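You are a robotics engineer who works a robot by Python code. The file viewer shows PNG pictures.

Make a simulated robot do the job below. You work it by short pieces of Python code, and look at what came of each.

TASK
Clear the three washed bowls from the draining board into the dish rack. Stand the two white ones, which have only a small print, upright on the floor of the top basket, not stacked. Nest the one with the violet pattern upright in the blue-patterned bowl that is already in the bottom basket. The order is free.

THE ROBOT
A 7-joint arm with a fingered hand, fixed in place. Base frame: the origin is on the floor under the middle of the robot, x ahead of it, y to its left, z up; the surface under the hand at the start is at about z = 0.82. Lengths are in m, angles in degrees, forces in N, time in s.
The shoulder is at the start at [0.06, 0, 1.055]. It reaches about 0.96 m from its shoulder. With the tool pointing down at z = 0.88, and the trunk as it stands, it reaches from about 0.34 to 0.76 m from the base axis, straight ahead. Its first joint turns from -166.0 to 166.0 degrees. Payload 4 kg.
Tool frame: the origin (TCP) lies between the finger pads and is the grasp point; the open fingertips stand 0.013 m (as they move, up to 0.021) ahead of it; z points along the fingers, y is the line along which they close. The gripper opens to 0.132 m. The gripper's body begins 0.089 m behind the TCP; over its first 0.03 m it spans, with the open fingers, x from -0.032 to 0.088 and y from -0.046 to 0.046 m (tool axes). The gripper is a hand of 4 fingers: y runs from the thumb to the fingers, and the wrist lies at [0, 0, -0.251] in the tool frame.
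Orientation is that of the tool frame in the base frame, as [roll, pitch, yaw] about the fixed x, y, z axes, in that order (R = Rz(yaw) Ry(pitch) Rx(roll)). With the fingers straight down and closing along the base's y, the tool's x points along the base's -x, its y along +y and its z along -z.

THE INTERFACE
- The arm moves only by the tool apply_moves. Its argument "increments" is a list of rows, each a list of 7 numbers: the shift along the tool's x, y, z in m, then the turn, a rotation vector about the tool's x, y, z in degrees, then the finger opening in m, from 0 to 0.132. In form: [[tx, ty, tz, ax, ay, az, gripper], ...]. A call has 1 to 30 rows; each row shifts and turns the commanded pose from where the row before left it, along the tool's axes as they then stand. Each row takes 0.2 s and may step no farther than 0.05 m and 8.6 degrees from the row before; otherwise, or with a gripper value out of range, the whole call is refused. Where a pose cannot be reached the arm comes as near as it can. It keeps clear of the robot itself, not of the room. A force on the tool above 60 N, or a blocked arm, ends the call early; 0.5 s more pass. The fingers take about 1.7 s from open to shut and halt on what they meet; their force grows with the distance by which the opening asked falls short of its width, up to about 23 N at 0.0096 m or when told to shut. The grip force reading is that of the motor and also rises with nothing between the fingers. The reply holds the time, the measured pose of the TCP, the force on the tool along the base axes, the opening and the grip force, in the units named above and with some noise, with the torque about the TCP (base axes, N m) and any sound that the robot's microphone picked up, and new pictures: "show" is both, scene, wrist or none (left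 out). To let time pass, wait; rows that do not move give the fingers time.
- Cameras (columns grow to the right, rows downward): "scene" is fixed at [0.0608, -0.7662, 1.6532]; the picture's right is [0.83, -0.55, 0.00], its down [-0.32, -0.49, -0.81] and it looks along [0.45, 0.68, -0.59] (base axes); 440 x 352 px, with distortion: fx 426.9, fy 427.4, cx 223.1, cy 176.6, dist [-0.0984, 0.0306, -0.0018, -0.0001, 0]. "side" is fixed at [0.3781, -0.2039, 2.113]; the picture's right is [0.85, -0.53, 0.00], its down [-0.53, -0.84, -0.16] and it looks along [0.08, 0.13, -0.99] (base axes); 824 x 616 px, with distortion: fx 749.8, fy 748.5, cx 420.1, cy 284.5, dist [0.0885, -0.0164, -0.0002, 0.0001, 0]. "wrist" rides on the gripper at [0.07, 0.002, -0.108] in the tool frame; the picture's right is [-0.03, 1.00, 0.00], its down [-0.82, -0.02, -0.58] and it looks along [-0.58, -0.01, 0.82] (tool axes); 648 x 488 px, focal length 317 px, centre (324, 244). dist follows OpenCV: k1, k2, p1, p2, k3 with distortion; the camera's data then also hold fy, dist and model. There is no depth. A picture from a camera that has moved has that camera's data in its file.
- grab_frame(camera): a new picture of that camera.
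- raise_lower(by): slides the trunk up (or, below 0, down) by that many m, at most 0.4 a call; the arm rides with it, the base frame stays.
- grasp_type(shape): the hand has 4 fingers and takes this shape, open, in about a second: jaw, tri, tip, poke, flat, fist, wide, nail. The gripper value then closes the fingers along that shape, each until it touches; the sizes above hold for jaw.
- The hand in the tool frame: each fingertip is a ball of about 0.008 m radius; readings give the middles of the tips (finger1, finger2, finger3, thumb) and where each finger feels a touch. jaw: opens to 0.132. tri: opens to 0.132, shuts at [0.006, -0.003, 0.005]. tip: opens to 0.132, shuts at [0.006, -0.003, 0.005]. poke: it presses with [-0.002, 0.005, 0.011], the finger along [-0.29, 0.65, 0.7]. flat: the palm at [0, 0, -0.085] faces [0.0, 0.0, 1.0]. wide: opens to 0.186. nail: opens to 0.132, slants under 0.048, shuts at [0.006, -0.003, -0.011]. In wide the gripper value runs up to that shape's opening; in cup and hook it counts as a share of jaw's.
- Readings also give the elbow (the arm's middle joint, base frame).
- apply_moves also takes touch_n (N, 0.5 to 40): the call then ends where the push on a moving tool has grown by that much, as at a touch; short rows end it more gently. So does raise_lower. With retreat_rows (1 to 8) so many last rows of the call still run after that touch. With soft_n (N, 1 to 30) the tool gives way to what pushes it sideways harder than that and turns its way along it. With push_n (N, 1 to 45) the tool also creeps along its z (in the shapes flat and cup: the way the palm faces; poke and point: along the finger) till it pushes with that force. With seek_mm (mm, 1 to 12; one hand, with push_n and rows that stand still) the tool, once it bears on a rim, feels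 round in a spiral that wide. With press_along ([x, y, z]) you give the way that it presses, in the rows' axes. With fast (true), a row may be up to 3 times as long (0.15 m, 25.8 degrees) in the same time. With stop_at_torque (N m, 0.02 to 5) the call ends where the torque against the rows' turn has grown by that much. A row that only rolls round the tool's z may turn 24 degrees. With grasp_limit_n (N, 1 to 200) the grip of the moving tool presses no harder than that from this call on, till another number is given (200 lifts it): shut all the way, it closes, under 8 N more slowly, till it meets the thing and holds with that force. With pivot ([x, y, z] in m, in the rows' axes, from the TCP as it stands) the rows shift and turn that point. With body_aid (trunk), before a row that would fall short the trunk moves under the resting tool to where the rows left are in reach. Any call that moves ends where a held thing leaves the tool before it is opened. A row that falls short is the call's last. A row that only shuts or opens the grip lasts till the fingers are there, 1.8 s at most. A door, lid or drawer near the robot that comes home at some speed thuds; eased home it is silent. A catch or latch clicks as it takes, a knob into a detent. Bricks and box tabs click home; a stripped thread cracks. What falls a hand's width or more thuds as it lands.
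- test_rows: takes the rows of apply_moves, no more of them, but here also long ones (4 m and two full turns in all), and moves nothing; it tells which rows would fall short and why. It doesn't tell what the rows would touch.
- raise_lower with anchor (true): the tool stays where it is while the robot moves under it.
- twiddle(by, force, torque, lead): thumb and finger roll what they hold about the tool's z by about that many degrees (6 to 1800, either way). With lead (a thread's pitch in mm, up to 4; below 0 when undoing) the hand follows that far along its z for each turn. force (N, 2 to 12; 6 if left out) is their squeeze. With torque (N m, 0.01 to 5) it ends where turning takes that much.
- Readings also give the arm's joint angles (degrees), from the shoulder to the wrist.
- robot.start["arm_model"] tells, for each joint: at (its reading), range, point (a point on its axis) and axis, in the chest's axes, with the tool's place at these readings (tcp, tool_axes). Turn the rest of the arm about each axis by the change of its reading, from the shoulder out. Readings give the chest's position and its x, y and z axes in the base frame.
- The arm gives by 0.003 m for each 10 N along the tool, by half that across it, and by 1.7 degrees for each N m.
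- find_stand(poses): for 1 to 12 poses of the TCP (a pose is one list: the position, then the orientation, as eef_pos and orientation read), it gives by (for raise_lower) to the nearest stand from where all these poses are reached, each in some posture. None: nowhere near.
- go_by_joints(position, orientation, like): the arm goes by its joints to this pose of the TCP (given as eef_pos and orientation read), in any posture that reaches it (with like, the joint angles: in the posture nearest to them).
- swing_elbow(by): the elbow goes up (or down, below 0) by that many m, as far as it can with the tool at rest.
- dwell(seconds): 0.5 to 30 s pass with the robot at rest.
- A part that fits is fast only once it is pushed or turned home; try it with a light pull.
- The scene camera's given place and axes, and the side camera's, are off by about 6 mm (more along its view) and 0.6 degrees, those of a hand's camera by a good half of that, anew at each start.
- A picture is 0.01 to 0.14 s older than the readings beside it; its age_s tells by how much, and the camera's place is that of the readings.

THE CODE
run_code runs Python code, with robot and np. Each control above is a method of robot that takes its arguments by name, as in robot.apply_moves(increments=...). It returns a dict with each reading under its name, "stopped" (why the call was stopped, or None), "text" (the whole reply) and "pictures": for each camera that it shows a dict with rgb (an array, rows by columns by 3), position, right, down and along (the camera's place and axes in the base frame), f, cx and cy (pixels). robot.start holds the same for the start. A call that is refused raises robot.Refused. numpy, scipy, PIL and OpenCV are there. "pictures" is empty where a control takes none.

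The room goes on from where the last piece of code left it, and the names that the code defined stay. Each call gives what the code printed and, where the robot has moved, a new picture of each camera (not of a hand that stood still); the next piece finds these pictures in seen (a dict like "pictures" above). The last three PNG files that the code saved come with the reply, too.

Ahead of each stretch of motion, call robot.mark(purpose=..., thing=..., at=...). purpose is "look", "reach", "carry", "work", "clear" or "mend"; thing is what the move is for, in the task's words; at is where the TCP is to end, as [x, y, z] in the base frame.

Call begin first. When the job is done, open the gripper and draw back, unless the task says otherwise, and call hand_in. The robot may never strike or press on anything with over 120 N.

Request:
begin()

```text
The code runs in /workdir/runs/start0.
clock: 0.0
eef_pos: [0.4067, 0.0667, 1.3017]
orientation: [-179.9, 0.0, 180.0]
force: [0.7, -0.4, 0.5]
ft_torque: [-0.01, 0.01, 0.01]
opening: 0.1319
grasp_force: 0.1
shape: jaw
fingertips: [[0.0182, 0.0734, 0.0052], [-0.0189, 0.0734, 0.0045], [-0.0179, -0.0742, 0.0052], [0.0181, -0.0737, 0.0047]]
joint angles: [4.0, 1.8, 15.5, 71.7, -0.5, 106.6, -78.7]
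elbow: [0.1082, 0.009, 1.4225]
trunk travel left (down, up): [-0.5, 0.09]
chest position: [0.0005, 0.0003, 1.0555]
chest axes: [[1.0, -0.0002, -0.0001], [0.0002, 1.0, -0.0001], [0.0001, 0.0001, 1.0]]
at 0 s; pictures: scene, wrist, side
```

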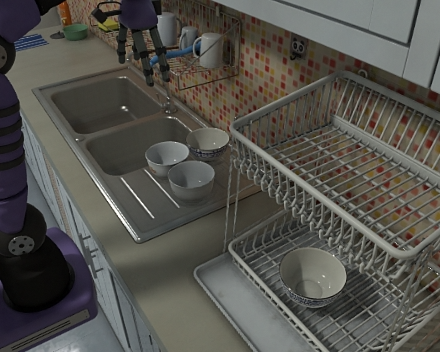

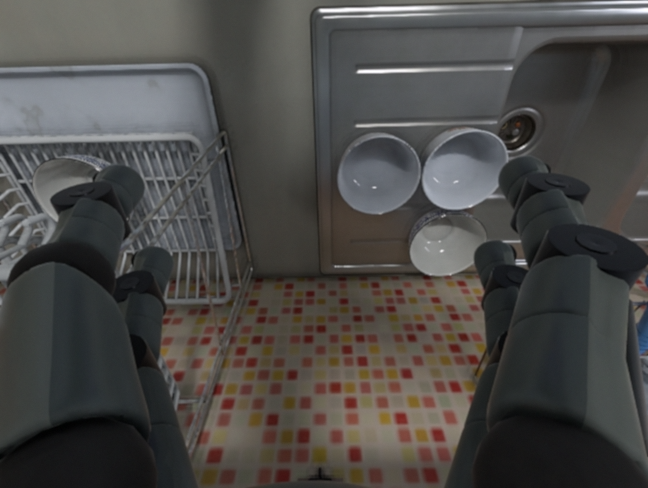

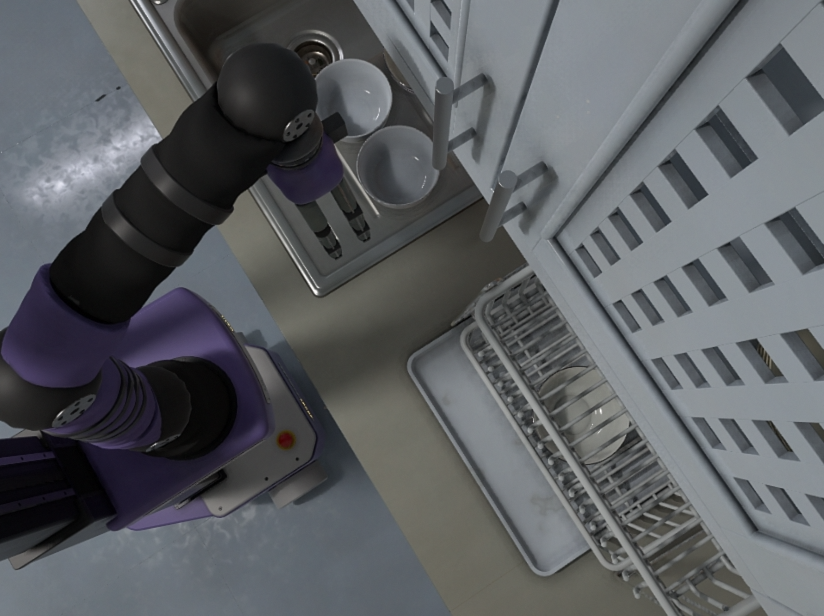

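```python
import numpy as np, cv2
from PIL import Image
s=robot.start
print(s.keys())
for k,v in s.items():
    if k not in('pictures','text'): print(k,v)
for c,p in s['pictures'].items():
    print(c,{k:(v if k!='rgb' else v.shape) for k,v in p.items()})
def save(rgb,name,box=None,scale=3):
    im=Image.fromarray(np.asarray(rgb).astype(np.uint8))
    if box: im=im.crop(box)
    im=im.resize((int(im.width*scale),int(im.height*scale)),Image.BICUBIC)
    im.save(name)
P0=s['pictures']
save(P0['scene']['rgb'],'scene.png',None,3)
save(P0['wrist']['rgb'],'wrist.png',None,2)
save(P0['side']['rgb'],'side.png',None,1.7)
```

```text
dict_keys(['stopped', 'text', 'clock', 'eef_pos', 'orientation', 'force', 'ft_torque', 'opening', 'grasp_force', 'shape', 'fingertips', 'joint angles', 'elbow', 'trunk travel left (down, up)', 'chest position', 'chest axes', 'pictures', 'arm_model'])
stopped None
clock 0.0
eef_pos [0.4067, 0.0667, 1.3017]
orientation [-179.9, 0.0, 180.0]
force [0.7, -0.4, 0.5]
ft_torque [-0.01, 0.01, 0.01]
opening 0.1319
grasp_force 0.1
shape jaw
fingertips [[0.0182, 0.0734, 0.0052], [-0.0189, 0.0734, 0.0045], [-0.0179, -0.0742, 0.0052], [0.0181, -0.0737, 0.0047]]
joint angles [4.0, 1.8, 15.5, 71.7, -0.5, 106.6, -78.7]
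elbow [0.1082, 0.009, 1.4225]
trunk travel left (down, up) [-0.5, 0.09]
chest position [0.0005, 0.0003, 1.0555]
chest axes [[1.0, -0.0002, -0.0001], [0.0002, 1.0, -0.0001], [0.0001, 0.0001, 1.0]]
arm_model {'at': [4.0, 1.75, 15.46, 71.72, -0.47, 106.59, -78.66], 'range': [[-164.0, 164.0], [-84.0, 118.0], [-147.0, 147.0], [2.0, 147.0], [-164.0, 164.0], [-115.0, 115.0], [-172.0, 172.0]], 'point': [[0.0599, 0.0, -0.1654], [0.0599, -0.0001, 0.0002], [0.0632, -0.0003, 0.111], [0.1078, 0.0066, 0.3685], [0.1967, 0.0241, 0.4347], [0.4079, 0.0663, 0.4989], [0.4079, 0.0663, 0.4289]], 'axis': [[0.0001, 0.0001, -1.0], [0.0697, 0.9976, 0.0001], [0.0303, -0.0022, 0.9995], [-0.1986, 0.9801, 0.0082], [0.9397, 0.188, 0.2857], [-0.1963, 0.9805, 0.0003], [0.0001, 0.0003, -1.0]], 'slides': [False, False, False, False, False, False, False], 'tcp': [0.4079, 0.0664, 0.2475], 'tool_axes': [[-1.0, 0.0003, -0.0001], [0.0003, 1.0, 0.0003], [0.0001, 0.0003, -1.0]]}
scene {'position': array([ 0.0608, -0.7662,  1.6532]), 'right': array([ 0.8344, -0.5511,  0.    ]), 'down': array([-0.3234, -0.4896, -0.8098]), 'along': array([ 0.4463,  0.6757, -0.5867]), 'f': 426.9, 'cx': 223.1, 'cy': 176.6, 'fy': 427.4, 'dist': array([-0.0984,  0.0306, -0.0018, -0.0001,  0.    ]), 'model': 'radial', 'age_s': 0.031, 'rgb': (352, 440, 3)}
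wrist {'position': array([0.3387, 0.0688, 1.4103]), 'right': array([0.0256, 0.9997, 0.    ]), 'down': array([ 0.8169, -0.0209,  0.5765]), 'along': array([ 0.5764, -0.0147, -0.8171]), 'f': 317.1, 'cx': 324.0, 'cy': 244.0, 'age_s': 0.028, 'rgb': (488, 648, 3)}
side {'position': array([ 0.3781, -0.2039,  2.113 ]), 'right': array([ 0.8463, -0.5327,  0.    ]), 'down': array([-0.5261, -0.8357, -0.1573]), 'along': array([ 0.0838,  0.1331, -0.9876]), 'f': 749.8, 'cx': 420.1, 'cy': 284.5, 'fy': 748.5, 'dist': array([ 0.0885, -0.0164, -0.0002,  0.0001,  0.    ]), 'model': 'radial', 'age_s': 0.054, 'rgb': (616, 824, 3)}
at 0 s; pictures: scene.png, wrist.png, side.png
```

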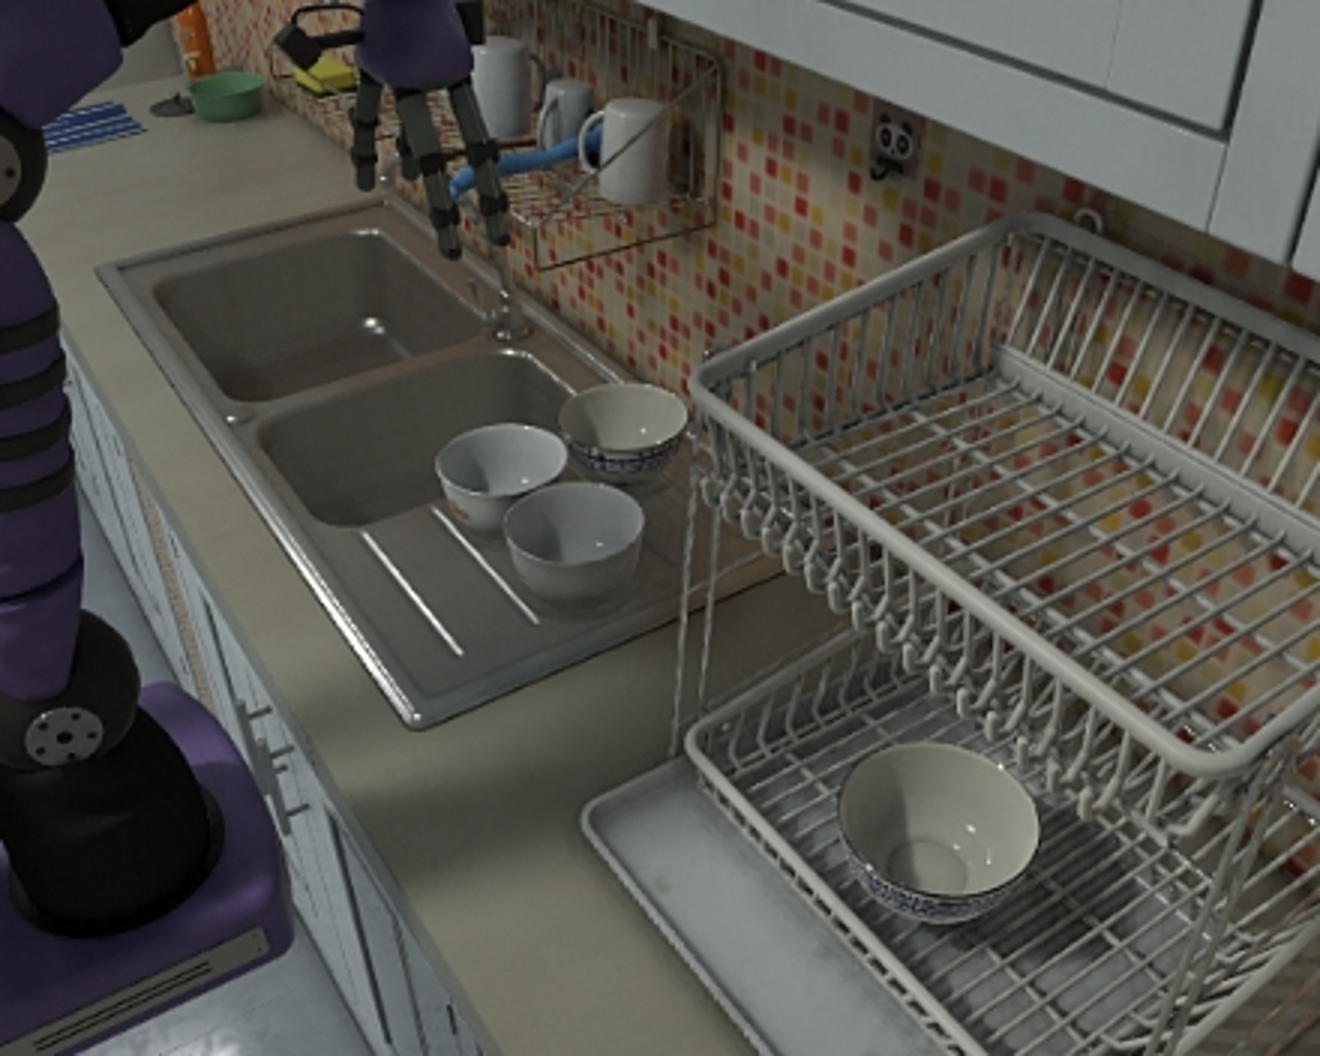

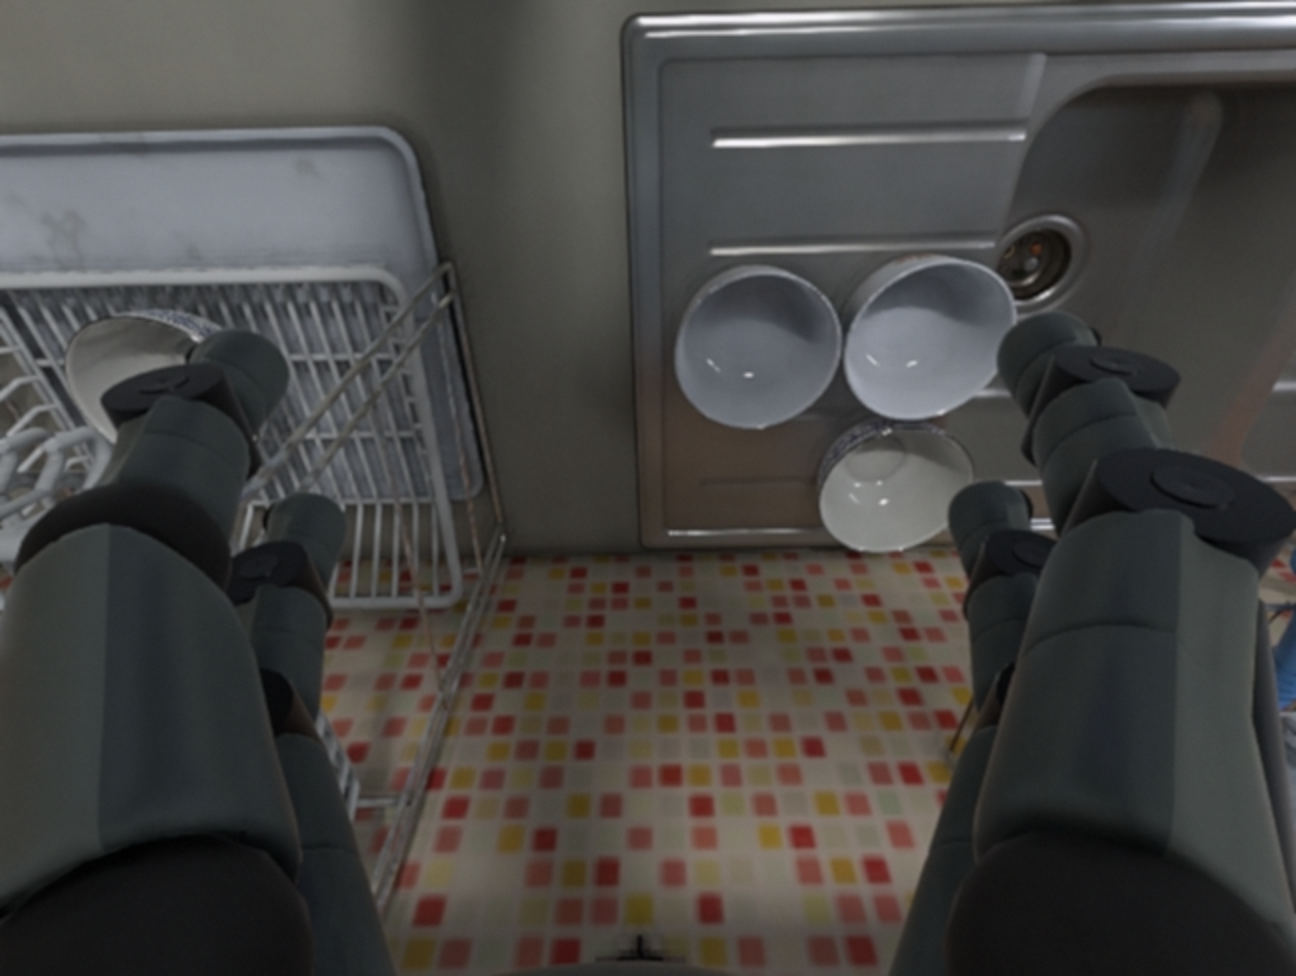

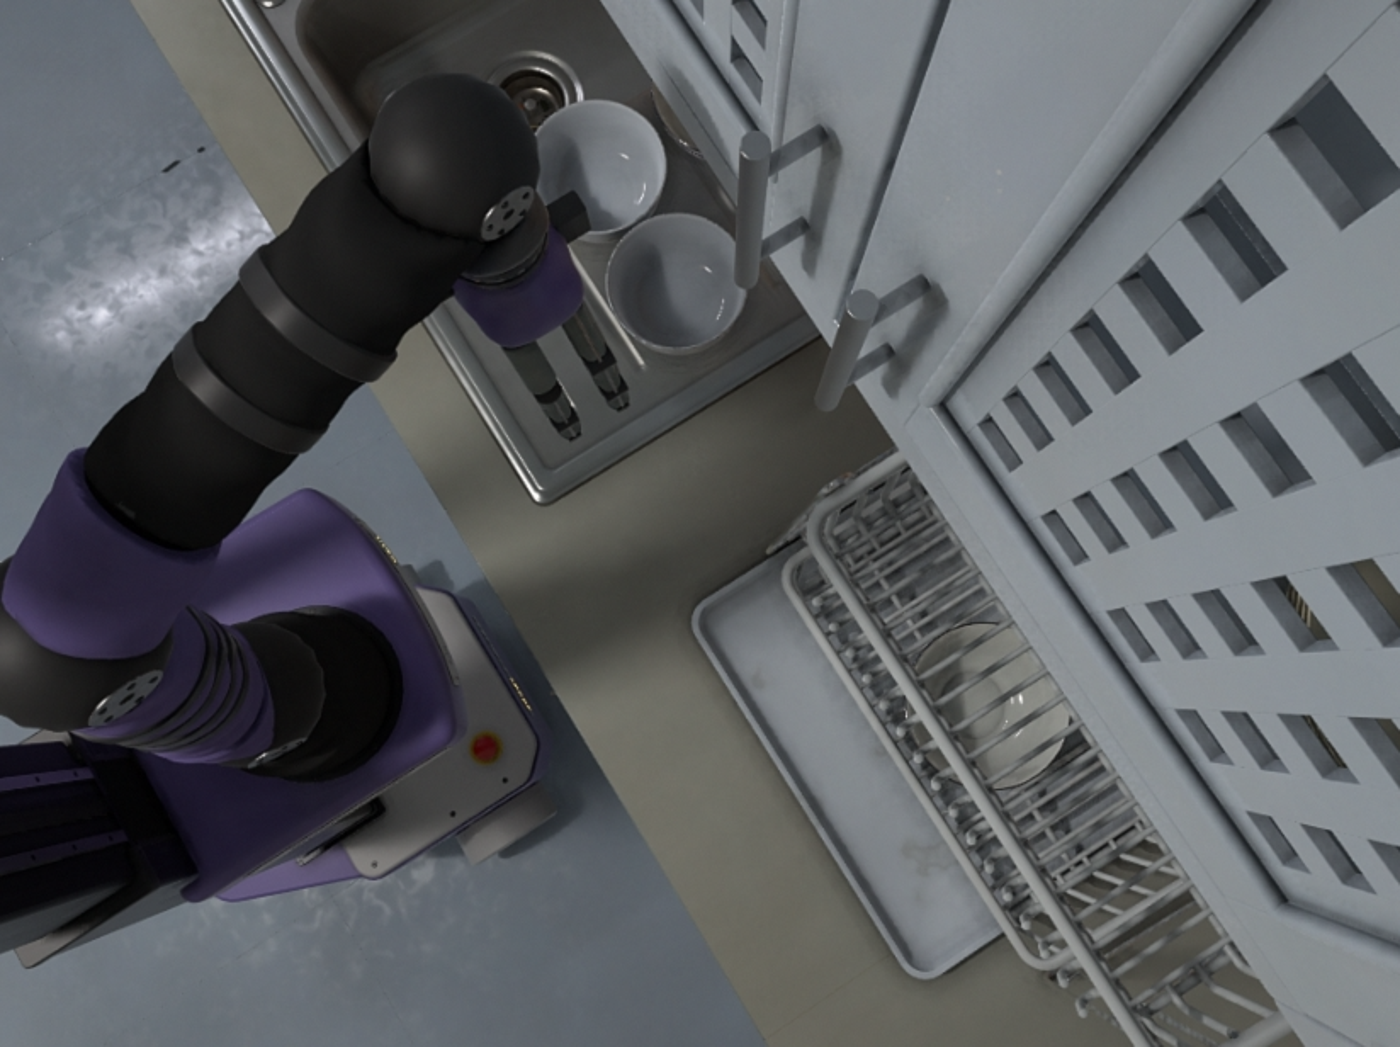

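```python
from scipy.spatial.transform import Rotation as Rot
from scipy.optimize import least_squares
def grab(cam,n=6):
    fr=[]
    for i in range(n):
        r=robot.grab_frame(camera=cam); p=r['pictures'][cam]; fr.append(p['rgb'].astype(float))
    p=dict(p); p['rgb']=np.mean(fr,0); return p
def camR(p): return np.array([p['right'],p['down'],p['along']],float)
def camK(p): return np.array([[p['f'],0,p['cx']],[0,p.get('fy',p['f']),p['cy']],[0,0,1.]])
def camD(p): return np.array(p.get('dist',np.zeros(5)),float)
def proj(p,X):
    X=np.atleast_2d(np.array(X,float)); Xc=(X-p['position'])@camR(p).T
    uv,_=cv2.projectPoints(Xc,np.zeros(3),np.zeros(3),camK(p),camD(p)); return uv.reshape(-1,2)
def ray(p,uv):
    n=cv2.undistortPoints(np.array(uv,float).reshape(-1,1,2),camK(p),camD(p)).reshape(-1,2)
    d=np.c_[n,np.ones(len(n))]@camR(p); return d/np.linalg.norm(d,axis=1)[:,None]
def onz(p,uv,z,ax=2):
    d=ray(p,uv); t=(z-p['position'][ax])/d[:,ax]; return p['position']+d*t[:,None]
def tri(obs):
    A=np.zeros((3,3));b=np.zeros(3)
    for p,uv in obs:
        d=ray(p,uv)[0];M=np.eye(3)-np.outer(d,d);A+=M;b+=M@p['position']
    X=np.linalg.solve(A,b)
    return X,[np.round(proj(p,X)[0]-uv,1) for p,uv in obs]
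def view(p,name,box=None,scale=4,pts=None,lines=None,gamma=0.8,grid=20):
    rgb=np.clip(255*(np.asarray(p['rgb'],float)/255)**gamma,0,255).astype(np.uint8)
    if box is None: box=(0,0,rgb.shape[1],rgb.shape[0])
    x0,y0,x1,y1=box
    im=cv2.resize(rgb[y0:y1,x0:x1],None,fx=scale,fy=scale,interpolation=cv2.INTER_CUBIC)
    f=lambda uv:(int(round((uv[0]-x0+.5)*scale-.5)),int(round((uv[1]-y0+.5)*scale-.5)))
    if grid:
        for u in range((x0//grid+1)*grid,x1,grid):
            a=f((u,y0)); cv2.line(im,(a[0],0),(a[0],10),(255,255,0),1); cv2.putText(im,str(u),(a[0]-12,22),0,0.4,(255,255,0),1)
        for v in range((y0//grid+1)*grid,y1,grid):
            a=f((x0,v)); cv2.line(im,(0,a[1]),(10,a[1]),(255,255,0),1); cv2.putText(im,str(v),(12,a[1]+4),0,0.4,(255,255,0),1)
        for u in range((x0//grid+1)*grid,x1,grid):
            for v in range((y0//grid+1)*grid,y1,grid):
                cv2.circle(im,f((u,v)),1,(255,255,0),-1)
    cols=[(255,0,0),(0,255,0),(0,200,255),(255,0,255),(255,160,0)]
    if pts is not None:
        for i,S in enumerate(pts):
            for uv in proj(p,S):
                if abs(uv).max()<1e4: cv2.circle(im,f(uv),1,cols[i%5],-1)
    if lines is not None:
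        for i,S in enumerate(lines):
            uv=proj(p,S)
            for a,b in zip(uv[:-1],uv[1:]):
                if max(abs(a).max(),abs(b).max())<1e4: cv2.line(im,f(a),f(b),cols[i%5],1)
    Image.fromarray(im).save(name)
SC=grab('scene',10);WR=grab('wrist',10);SD=grab('side',10)
view(SC,'a.png',(130,110,250,220),10,grid=10)
view(WR,'b.png',(320,110,530,290),6,grid=10)
view(SD,'c.png',(300,40,460,220),6,grid=10)
```

```text
at 0 s; pictures: a.png, b.png, c.png
```

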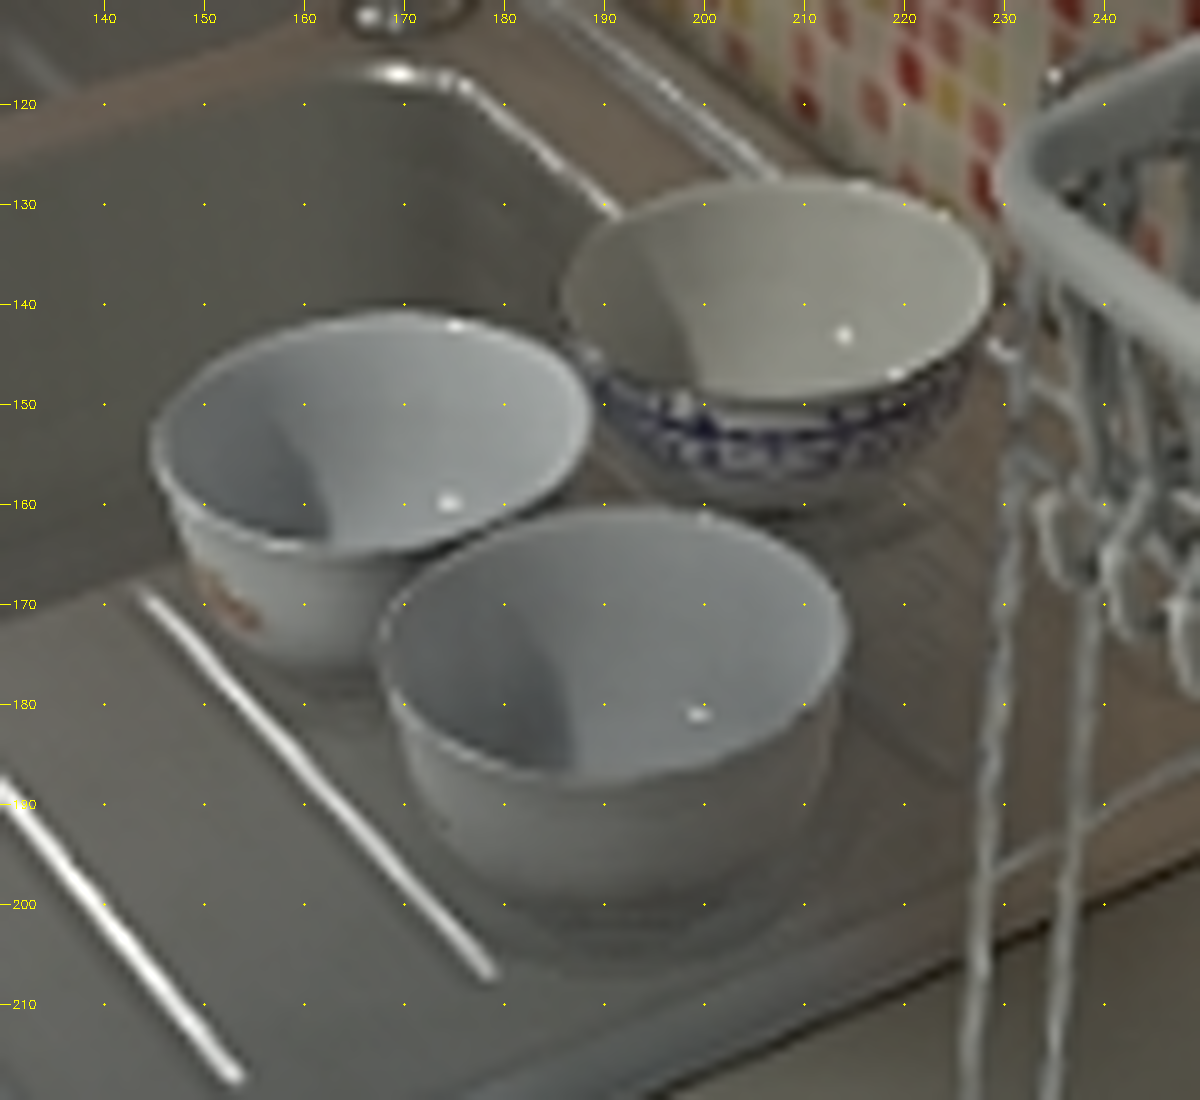

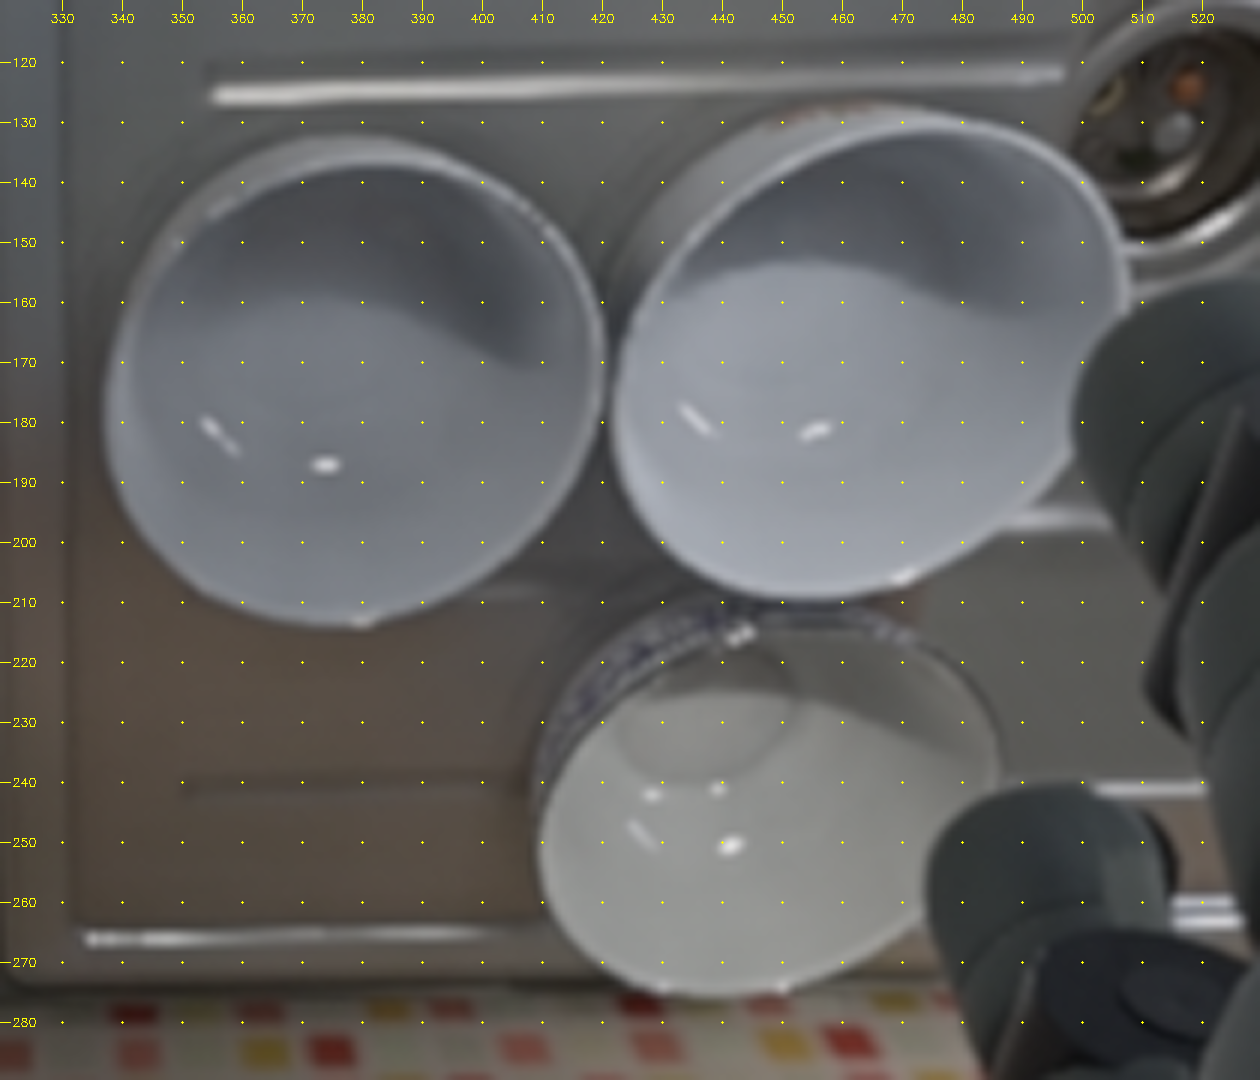

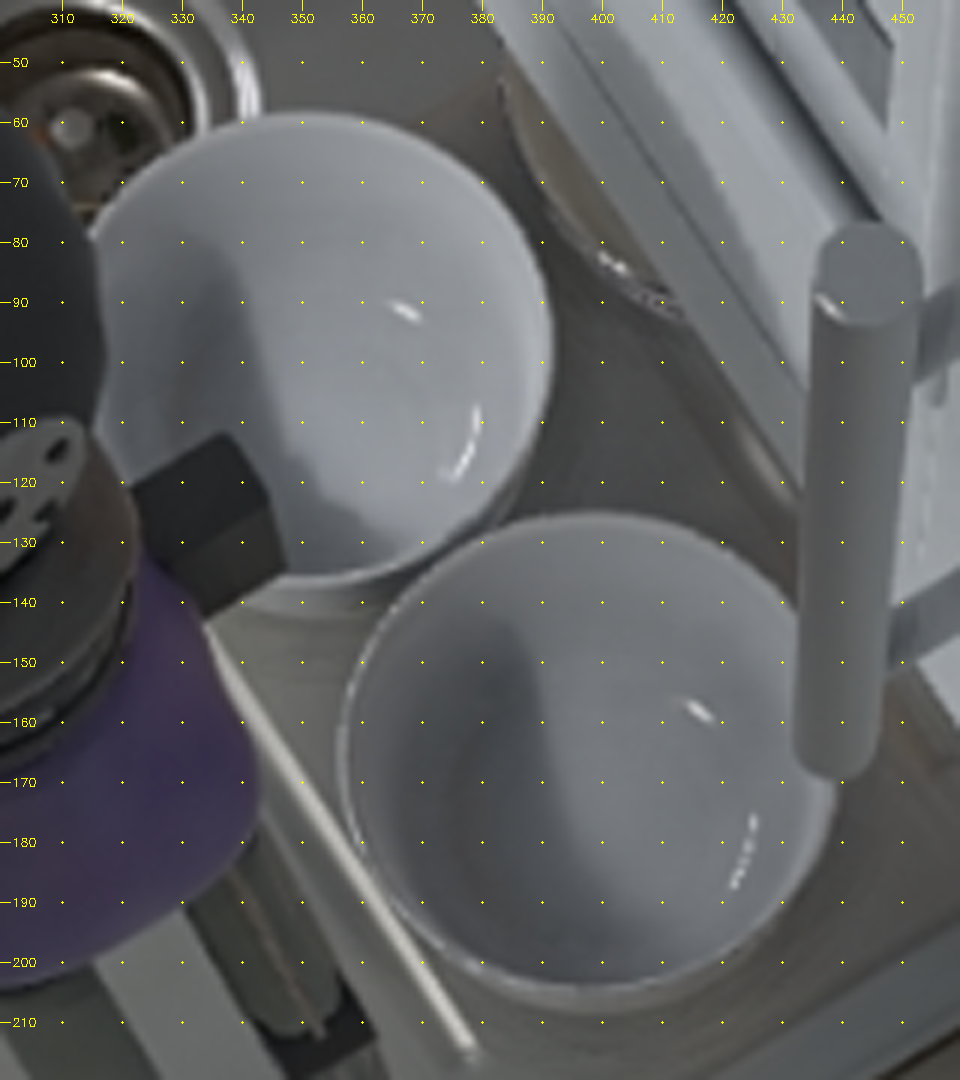

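```python
def cv(pts,x0,y0,s): return (np.array(pts,float)+.5)/s-.5+[x0,y0]
obs={}
obs['A']=[('SC',cv([(378,635),(400,590),(480,535),(560,512),(640,505),(720,515),(800,555),(849,625),(820,700),(740,752),(660,778),(580,785),(480,765),(410,710)],130,110,10)),
('WR',cv([(104,410),(125,320),(180,230),(260,175),(370,150),(470,170),(560,235),(606,345),(585,460),(520,550),(430,610),(340,628),(240,610),(150,545),(115,480)],320,110,6)),
('SD',cv([(337,750),(360,650),(420,570),(500,525),(590,511),(700,535),(790,605),(836,790),(800,880),(720,955),(600,987),(500,972),(410,915),(355,840)],300,40,6))]
obs['B']=[('SC',cv([(150,445),(180,390),(260,340),(340,316),(420,311),(500,328),(570,365),(592,415),(560,480),(480,527),(400,550),(300,555),(220,535),(170,495)],130,110,10)),
('WR',cv([(612,410),(635,320),(700,225),(800,150),(920,112),(1020,130),(1100,195),(1130,280),(1060,470),(980,540),(900,585),(810,600),(720,580),(640,510)],320,110,6)),
('SD',cv([(95,230),(160,160),(240,120),(320,111),(420,135),(500,200),(545,280),(553,350),(530,440),(470,520),(400,563),(310,578)],300,40,6))]
obs['V']=[('SC',cv([(562,295),(590,240),(680,192),(780,175),(880,188),(960,225),(992,285),(960,340),(880,383),(780,400),(680,390),(600,355)],130,110,10)),
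('WR',cv([(538,840),(560,760),(640,680),(740,630),(830,618),(920,642),(980,705),(1000,770),(900,935),(800,985),(710,997),(620,975),(560,920)],320,110,6))]
CAM={'SC':SC,'WR':WR,'SD':SD}
def circ_res(p,uv,c):
    X=onz(p,uv,c[2]); return np.linalg.norm(X[:,:2]-c[:2],axis=1)-c[3]
for k,o in obs.items():
    r=least_squares(lambda c:np.concatenate([circ_res(CAM[n],uv,c) for n,uv in o]),[.55,.2,.88,.06])
    print(k,r.x.round(4),np.std(r.fun).round(4))
    for n,uv in o:
        q=least_squares(lambda c:circ_res(CAM[n],uv,np.array([c[0],c[1],r.x[2],c[2]])),r.x[[0,1,3]]); print('   ',n,q.x.round(4),np.std(q.fun).round(4))
view(SC,'a.png',(220,55,440,280),6,grid=10)
view(SC,'b.png',(185,190,440,352),5,grid=10)
view(SD,'c.png',(395,240,775,616),3.3,grid=20)
```

```text
A [0.555  0.1521 0.9131 0.0698] 0.0022
    SC [0.5528 0.1532 0.0706] 0.0011
    WR [0.5556 0.1542 0.0699] 0.0007
    SD [0.5563 0.1489 0.069 ] 0.0005
B [0.5475 0.292  0.9152 0.0699] 0.0029
    SC [0.5443 0.2934 0.0709] 0.0014
    WR [0.5489 0.2943 0.069 ] 0.0008
    SD [0.5515 0.2888 0.0683] 0.0002
V [0.698  0.295  0.9176 0.0725] 0.0009
    SC [0.6981 0.295  0.0724] 0.0008
    WR [0.698  0.295  0.0726] 0.001
at 0 s; pictures: a.png, b.png, c.png
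```

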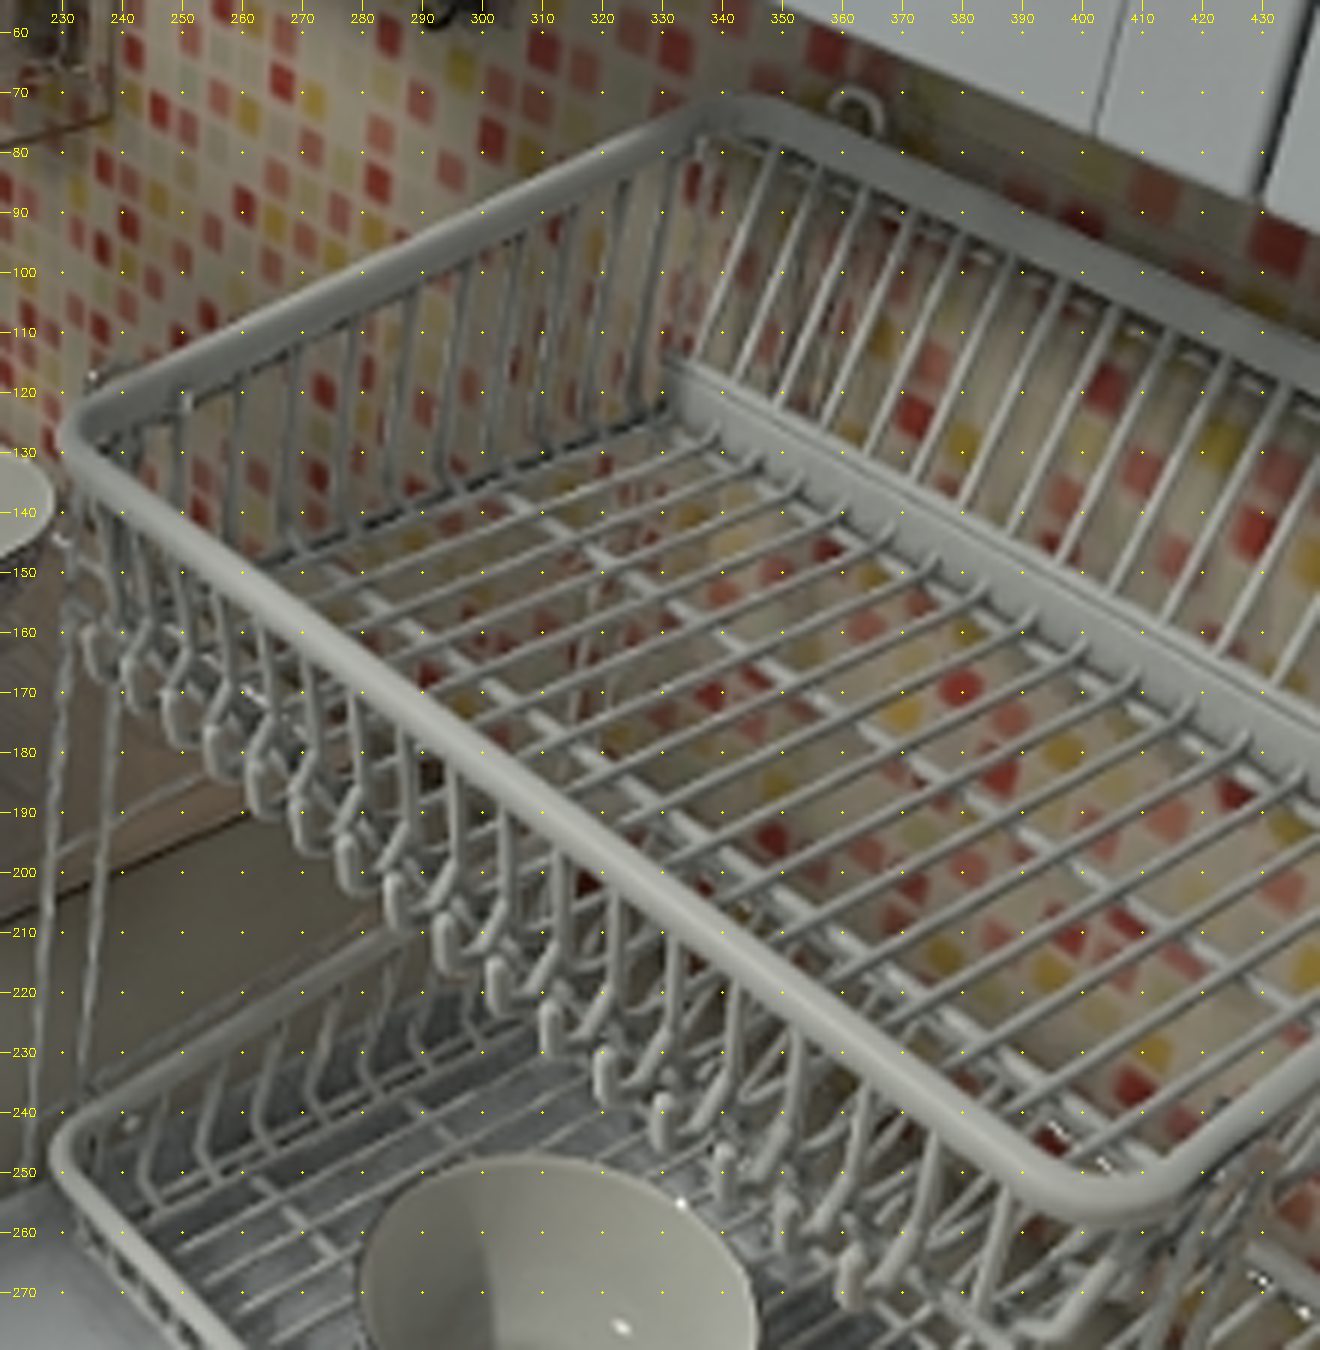

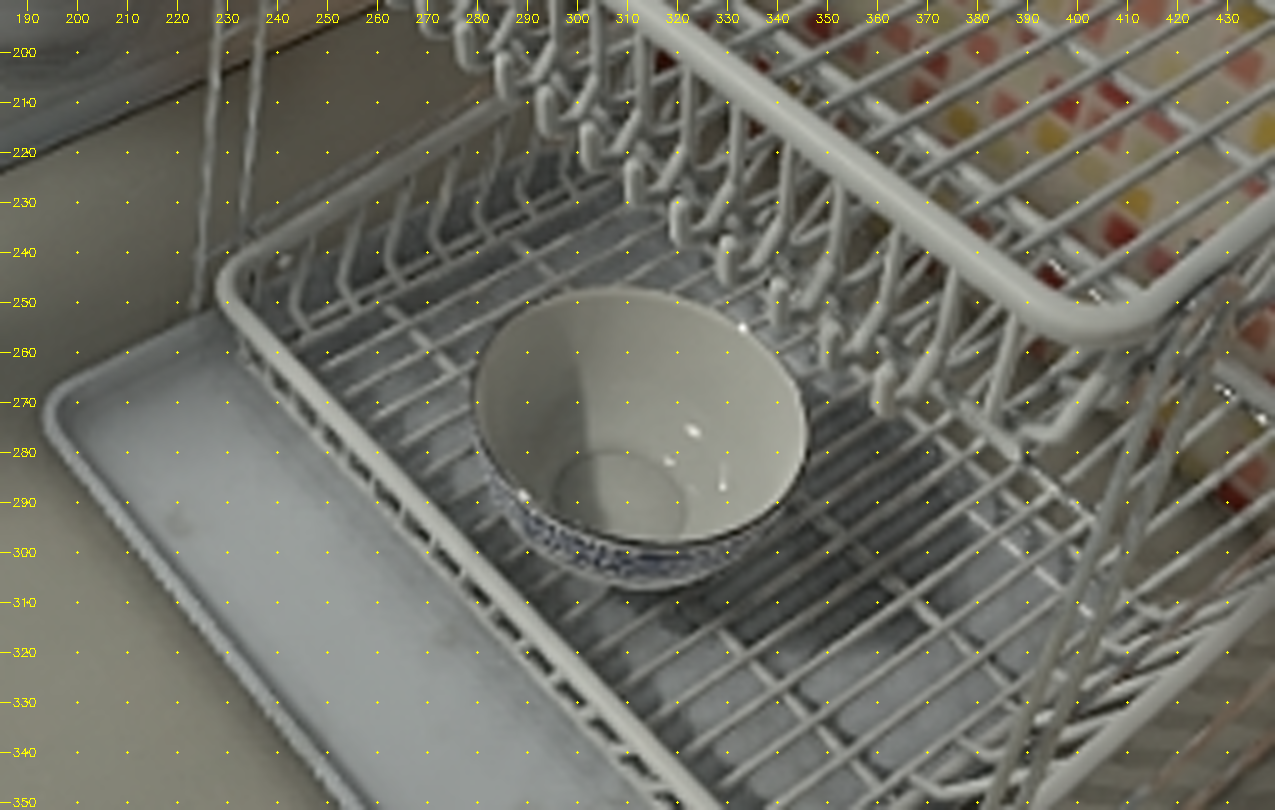

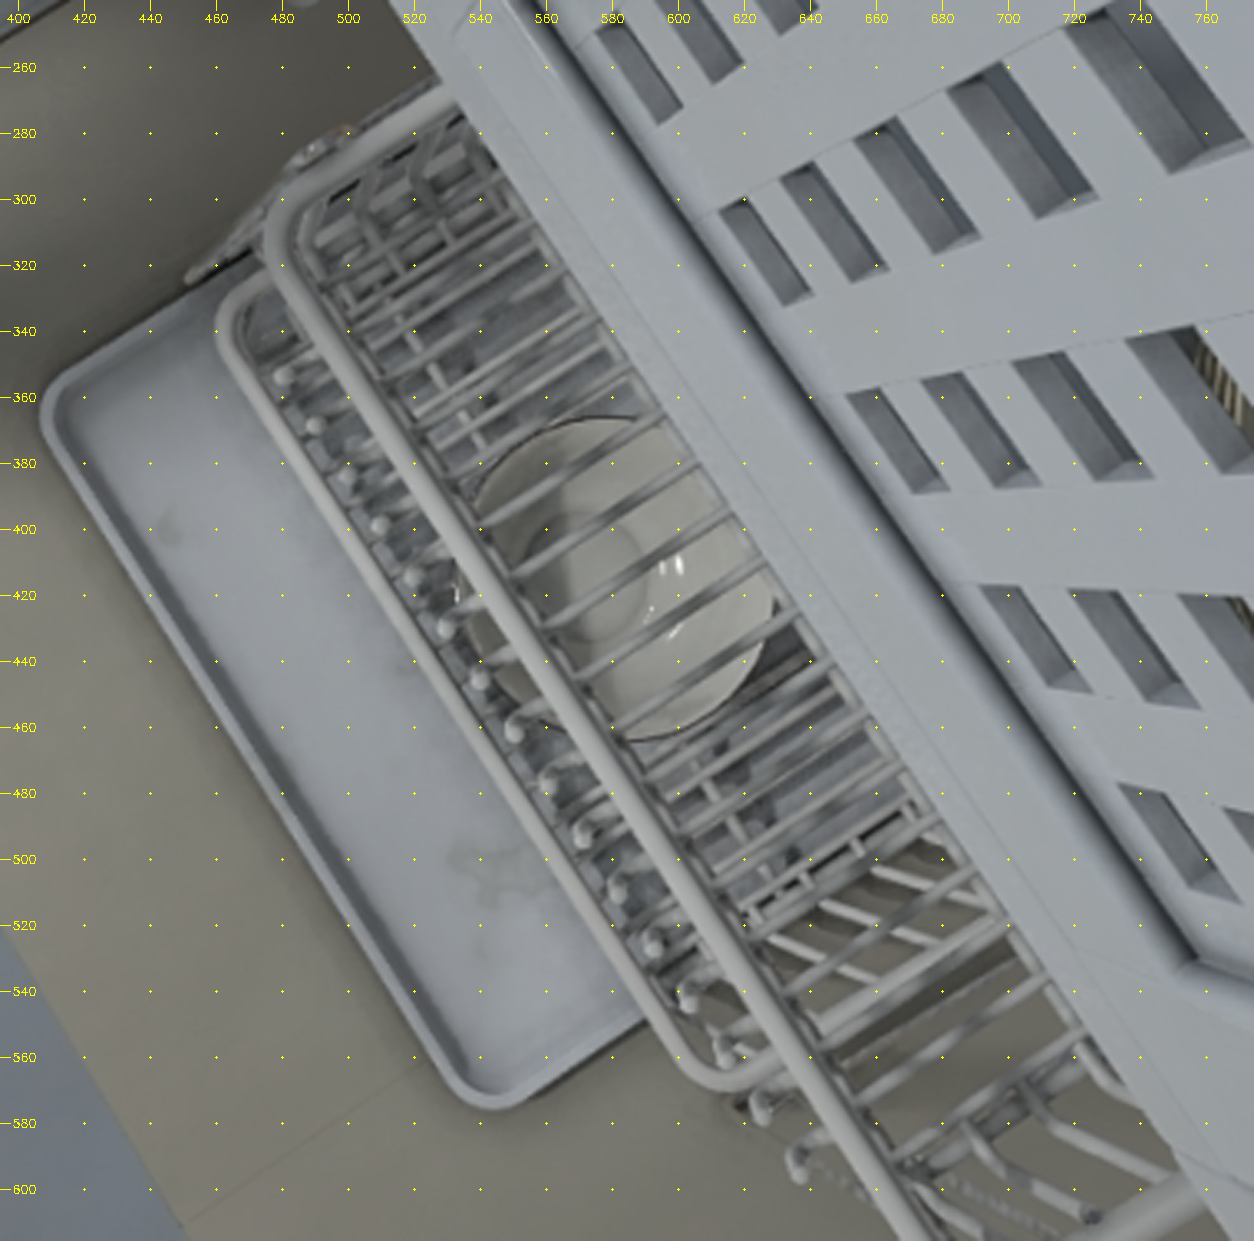

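```python
view(WR,'a.png',(0,50,270,330),4.5,grid=10)
view(WR,'b.png',(130,230,330,488),4.5,grid=10)
view(SC,'c.png',(100,0,440,130),4,grid=10)
```

```text
at 0 s; pictures: a.png, b.png, c.png
```

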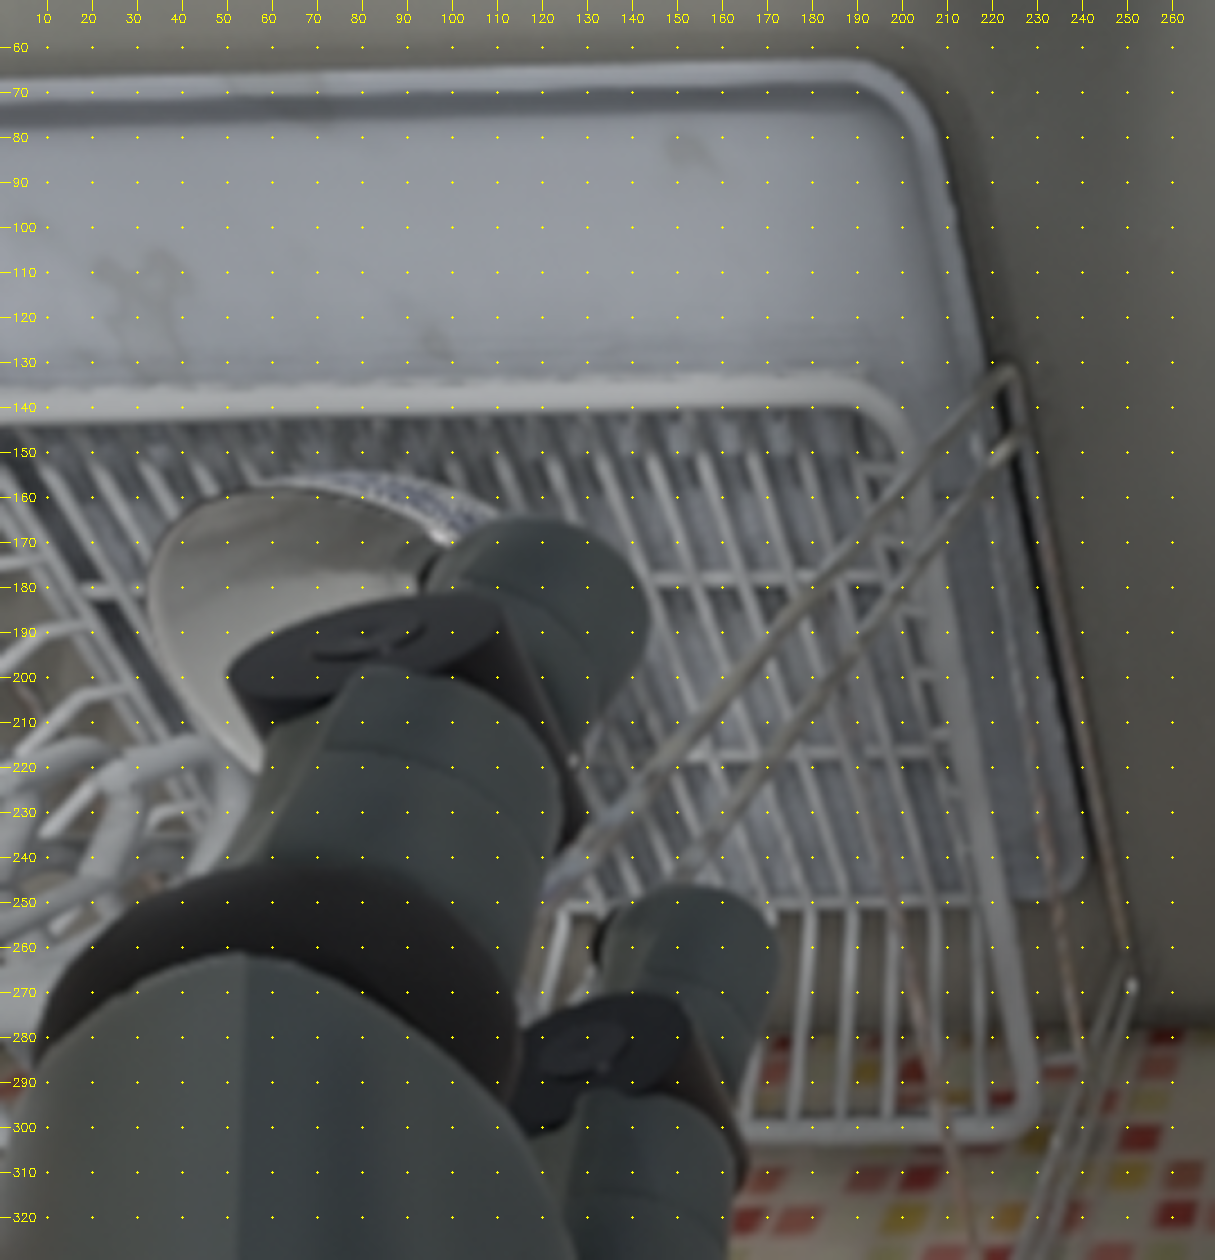

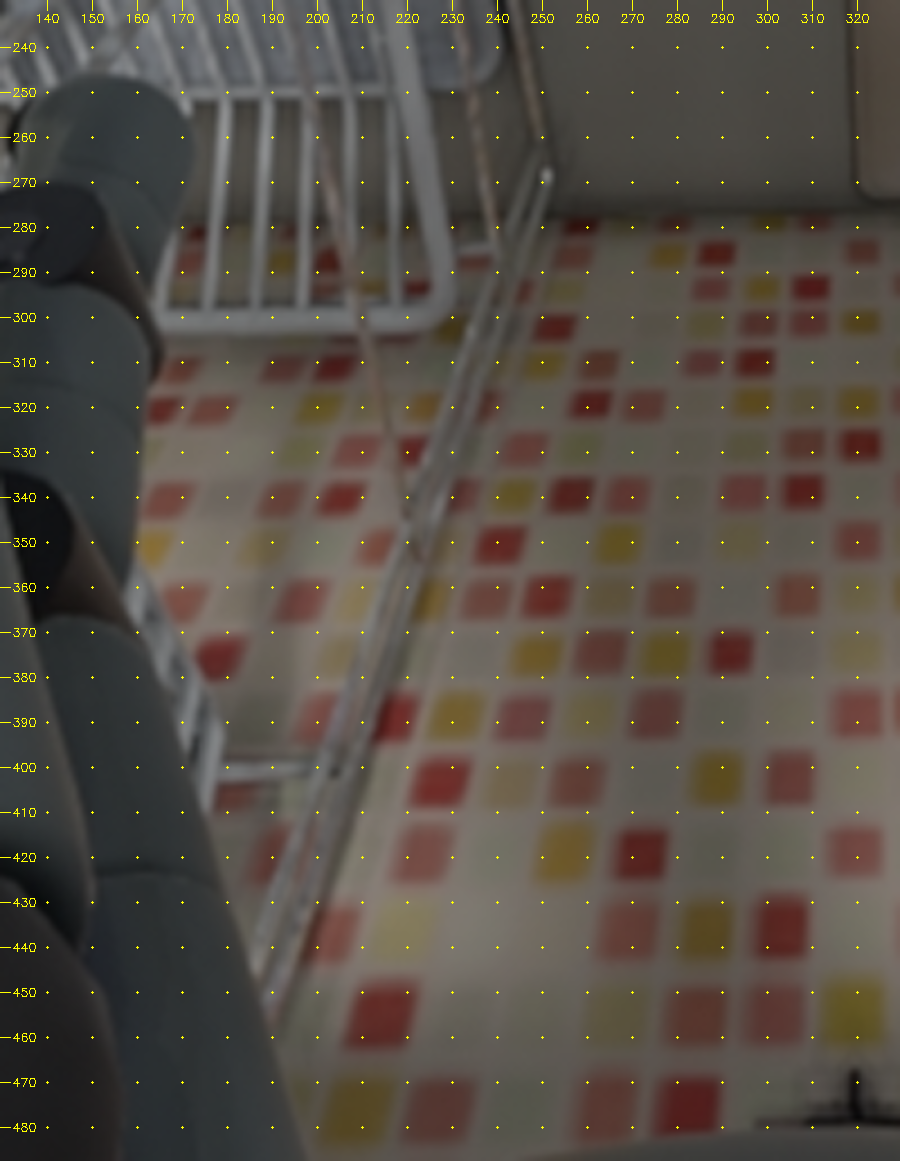

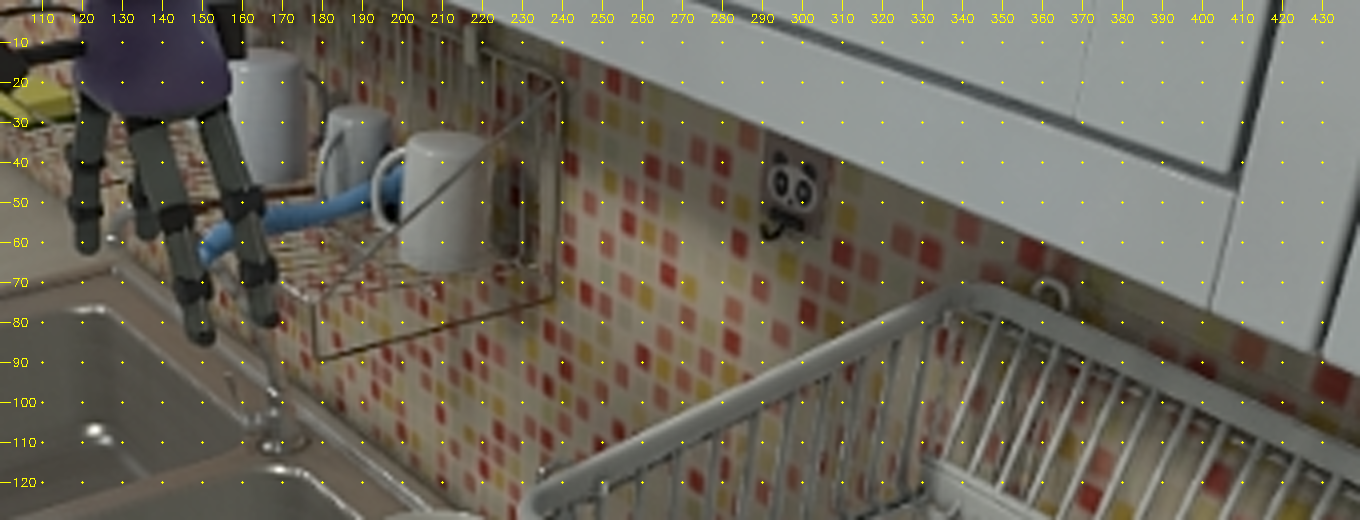

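```python
view(SD,'a.png',(340,0,620,330),4,grid=10)
view(SD,'b.png',(60,0,480,616),2.2,grid=20)
view(SC,'c.png',(0,60,260,352),4.5,grid=10)
```

```text
at 0 s; pictures: a.png, b.png, c.png
```

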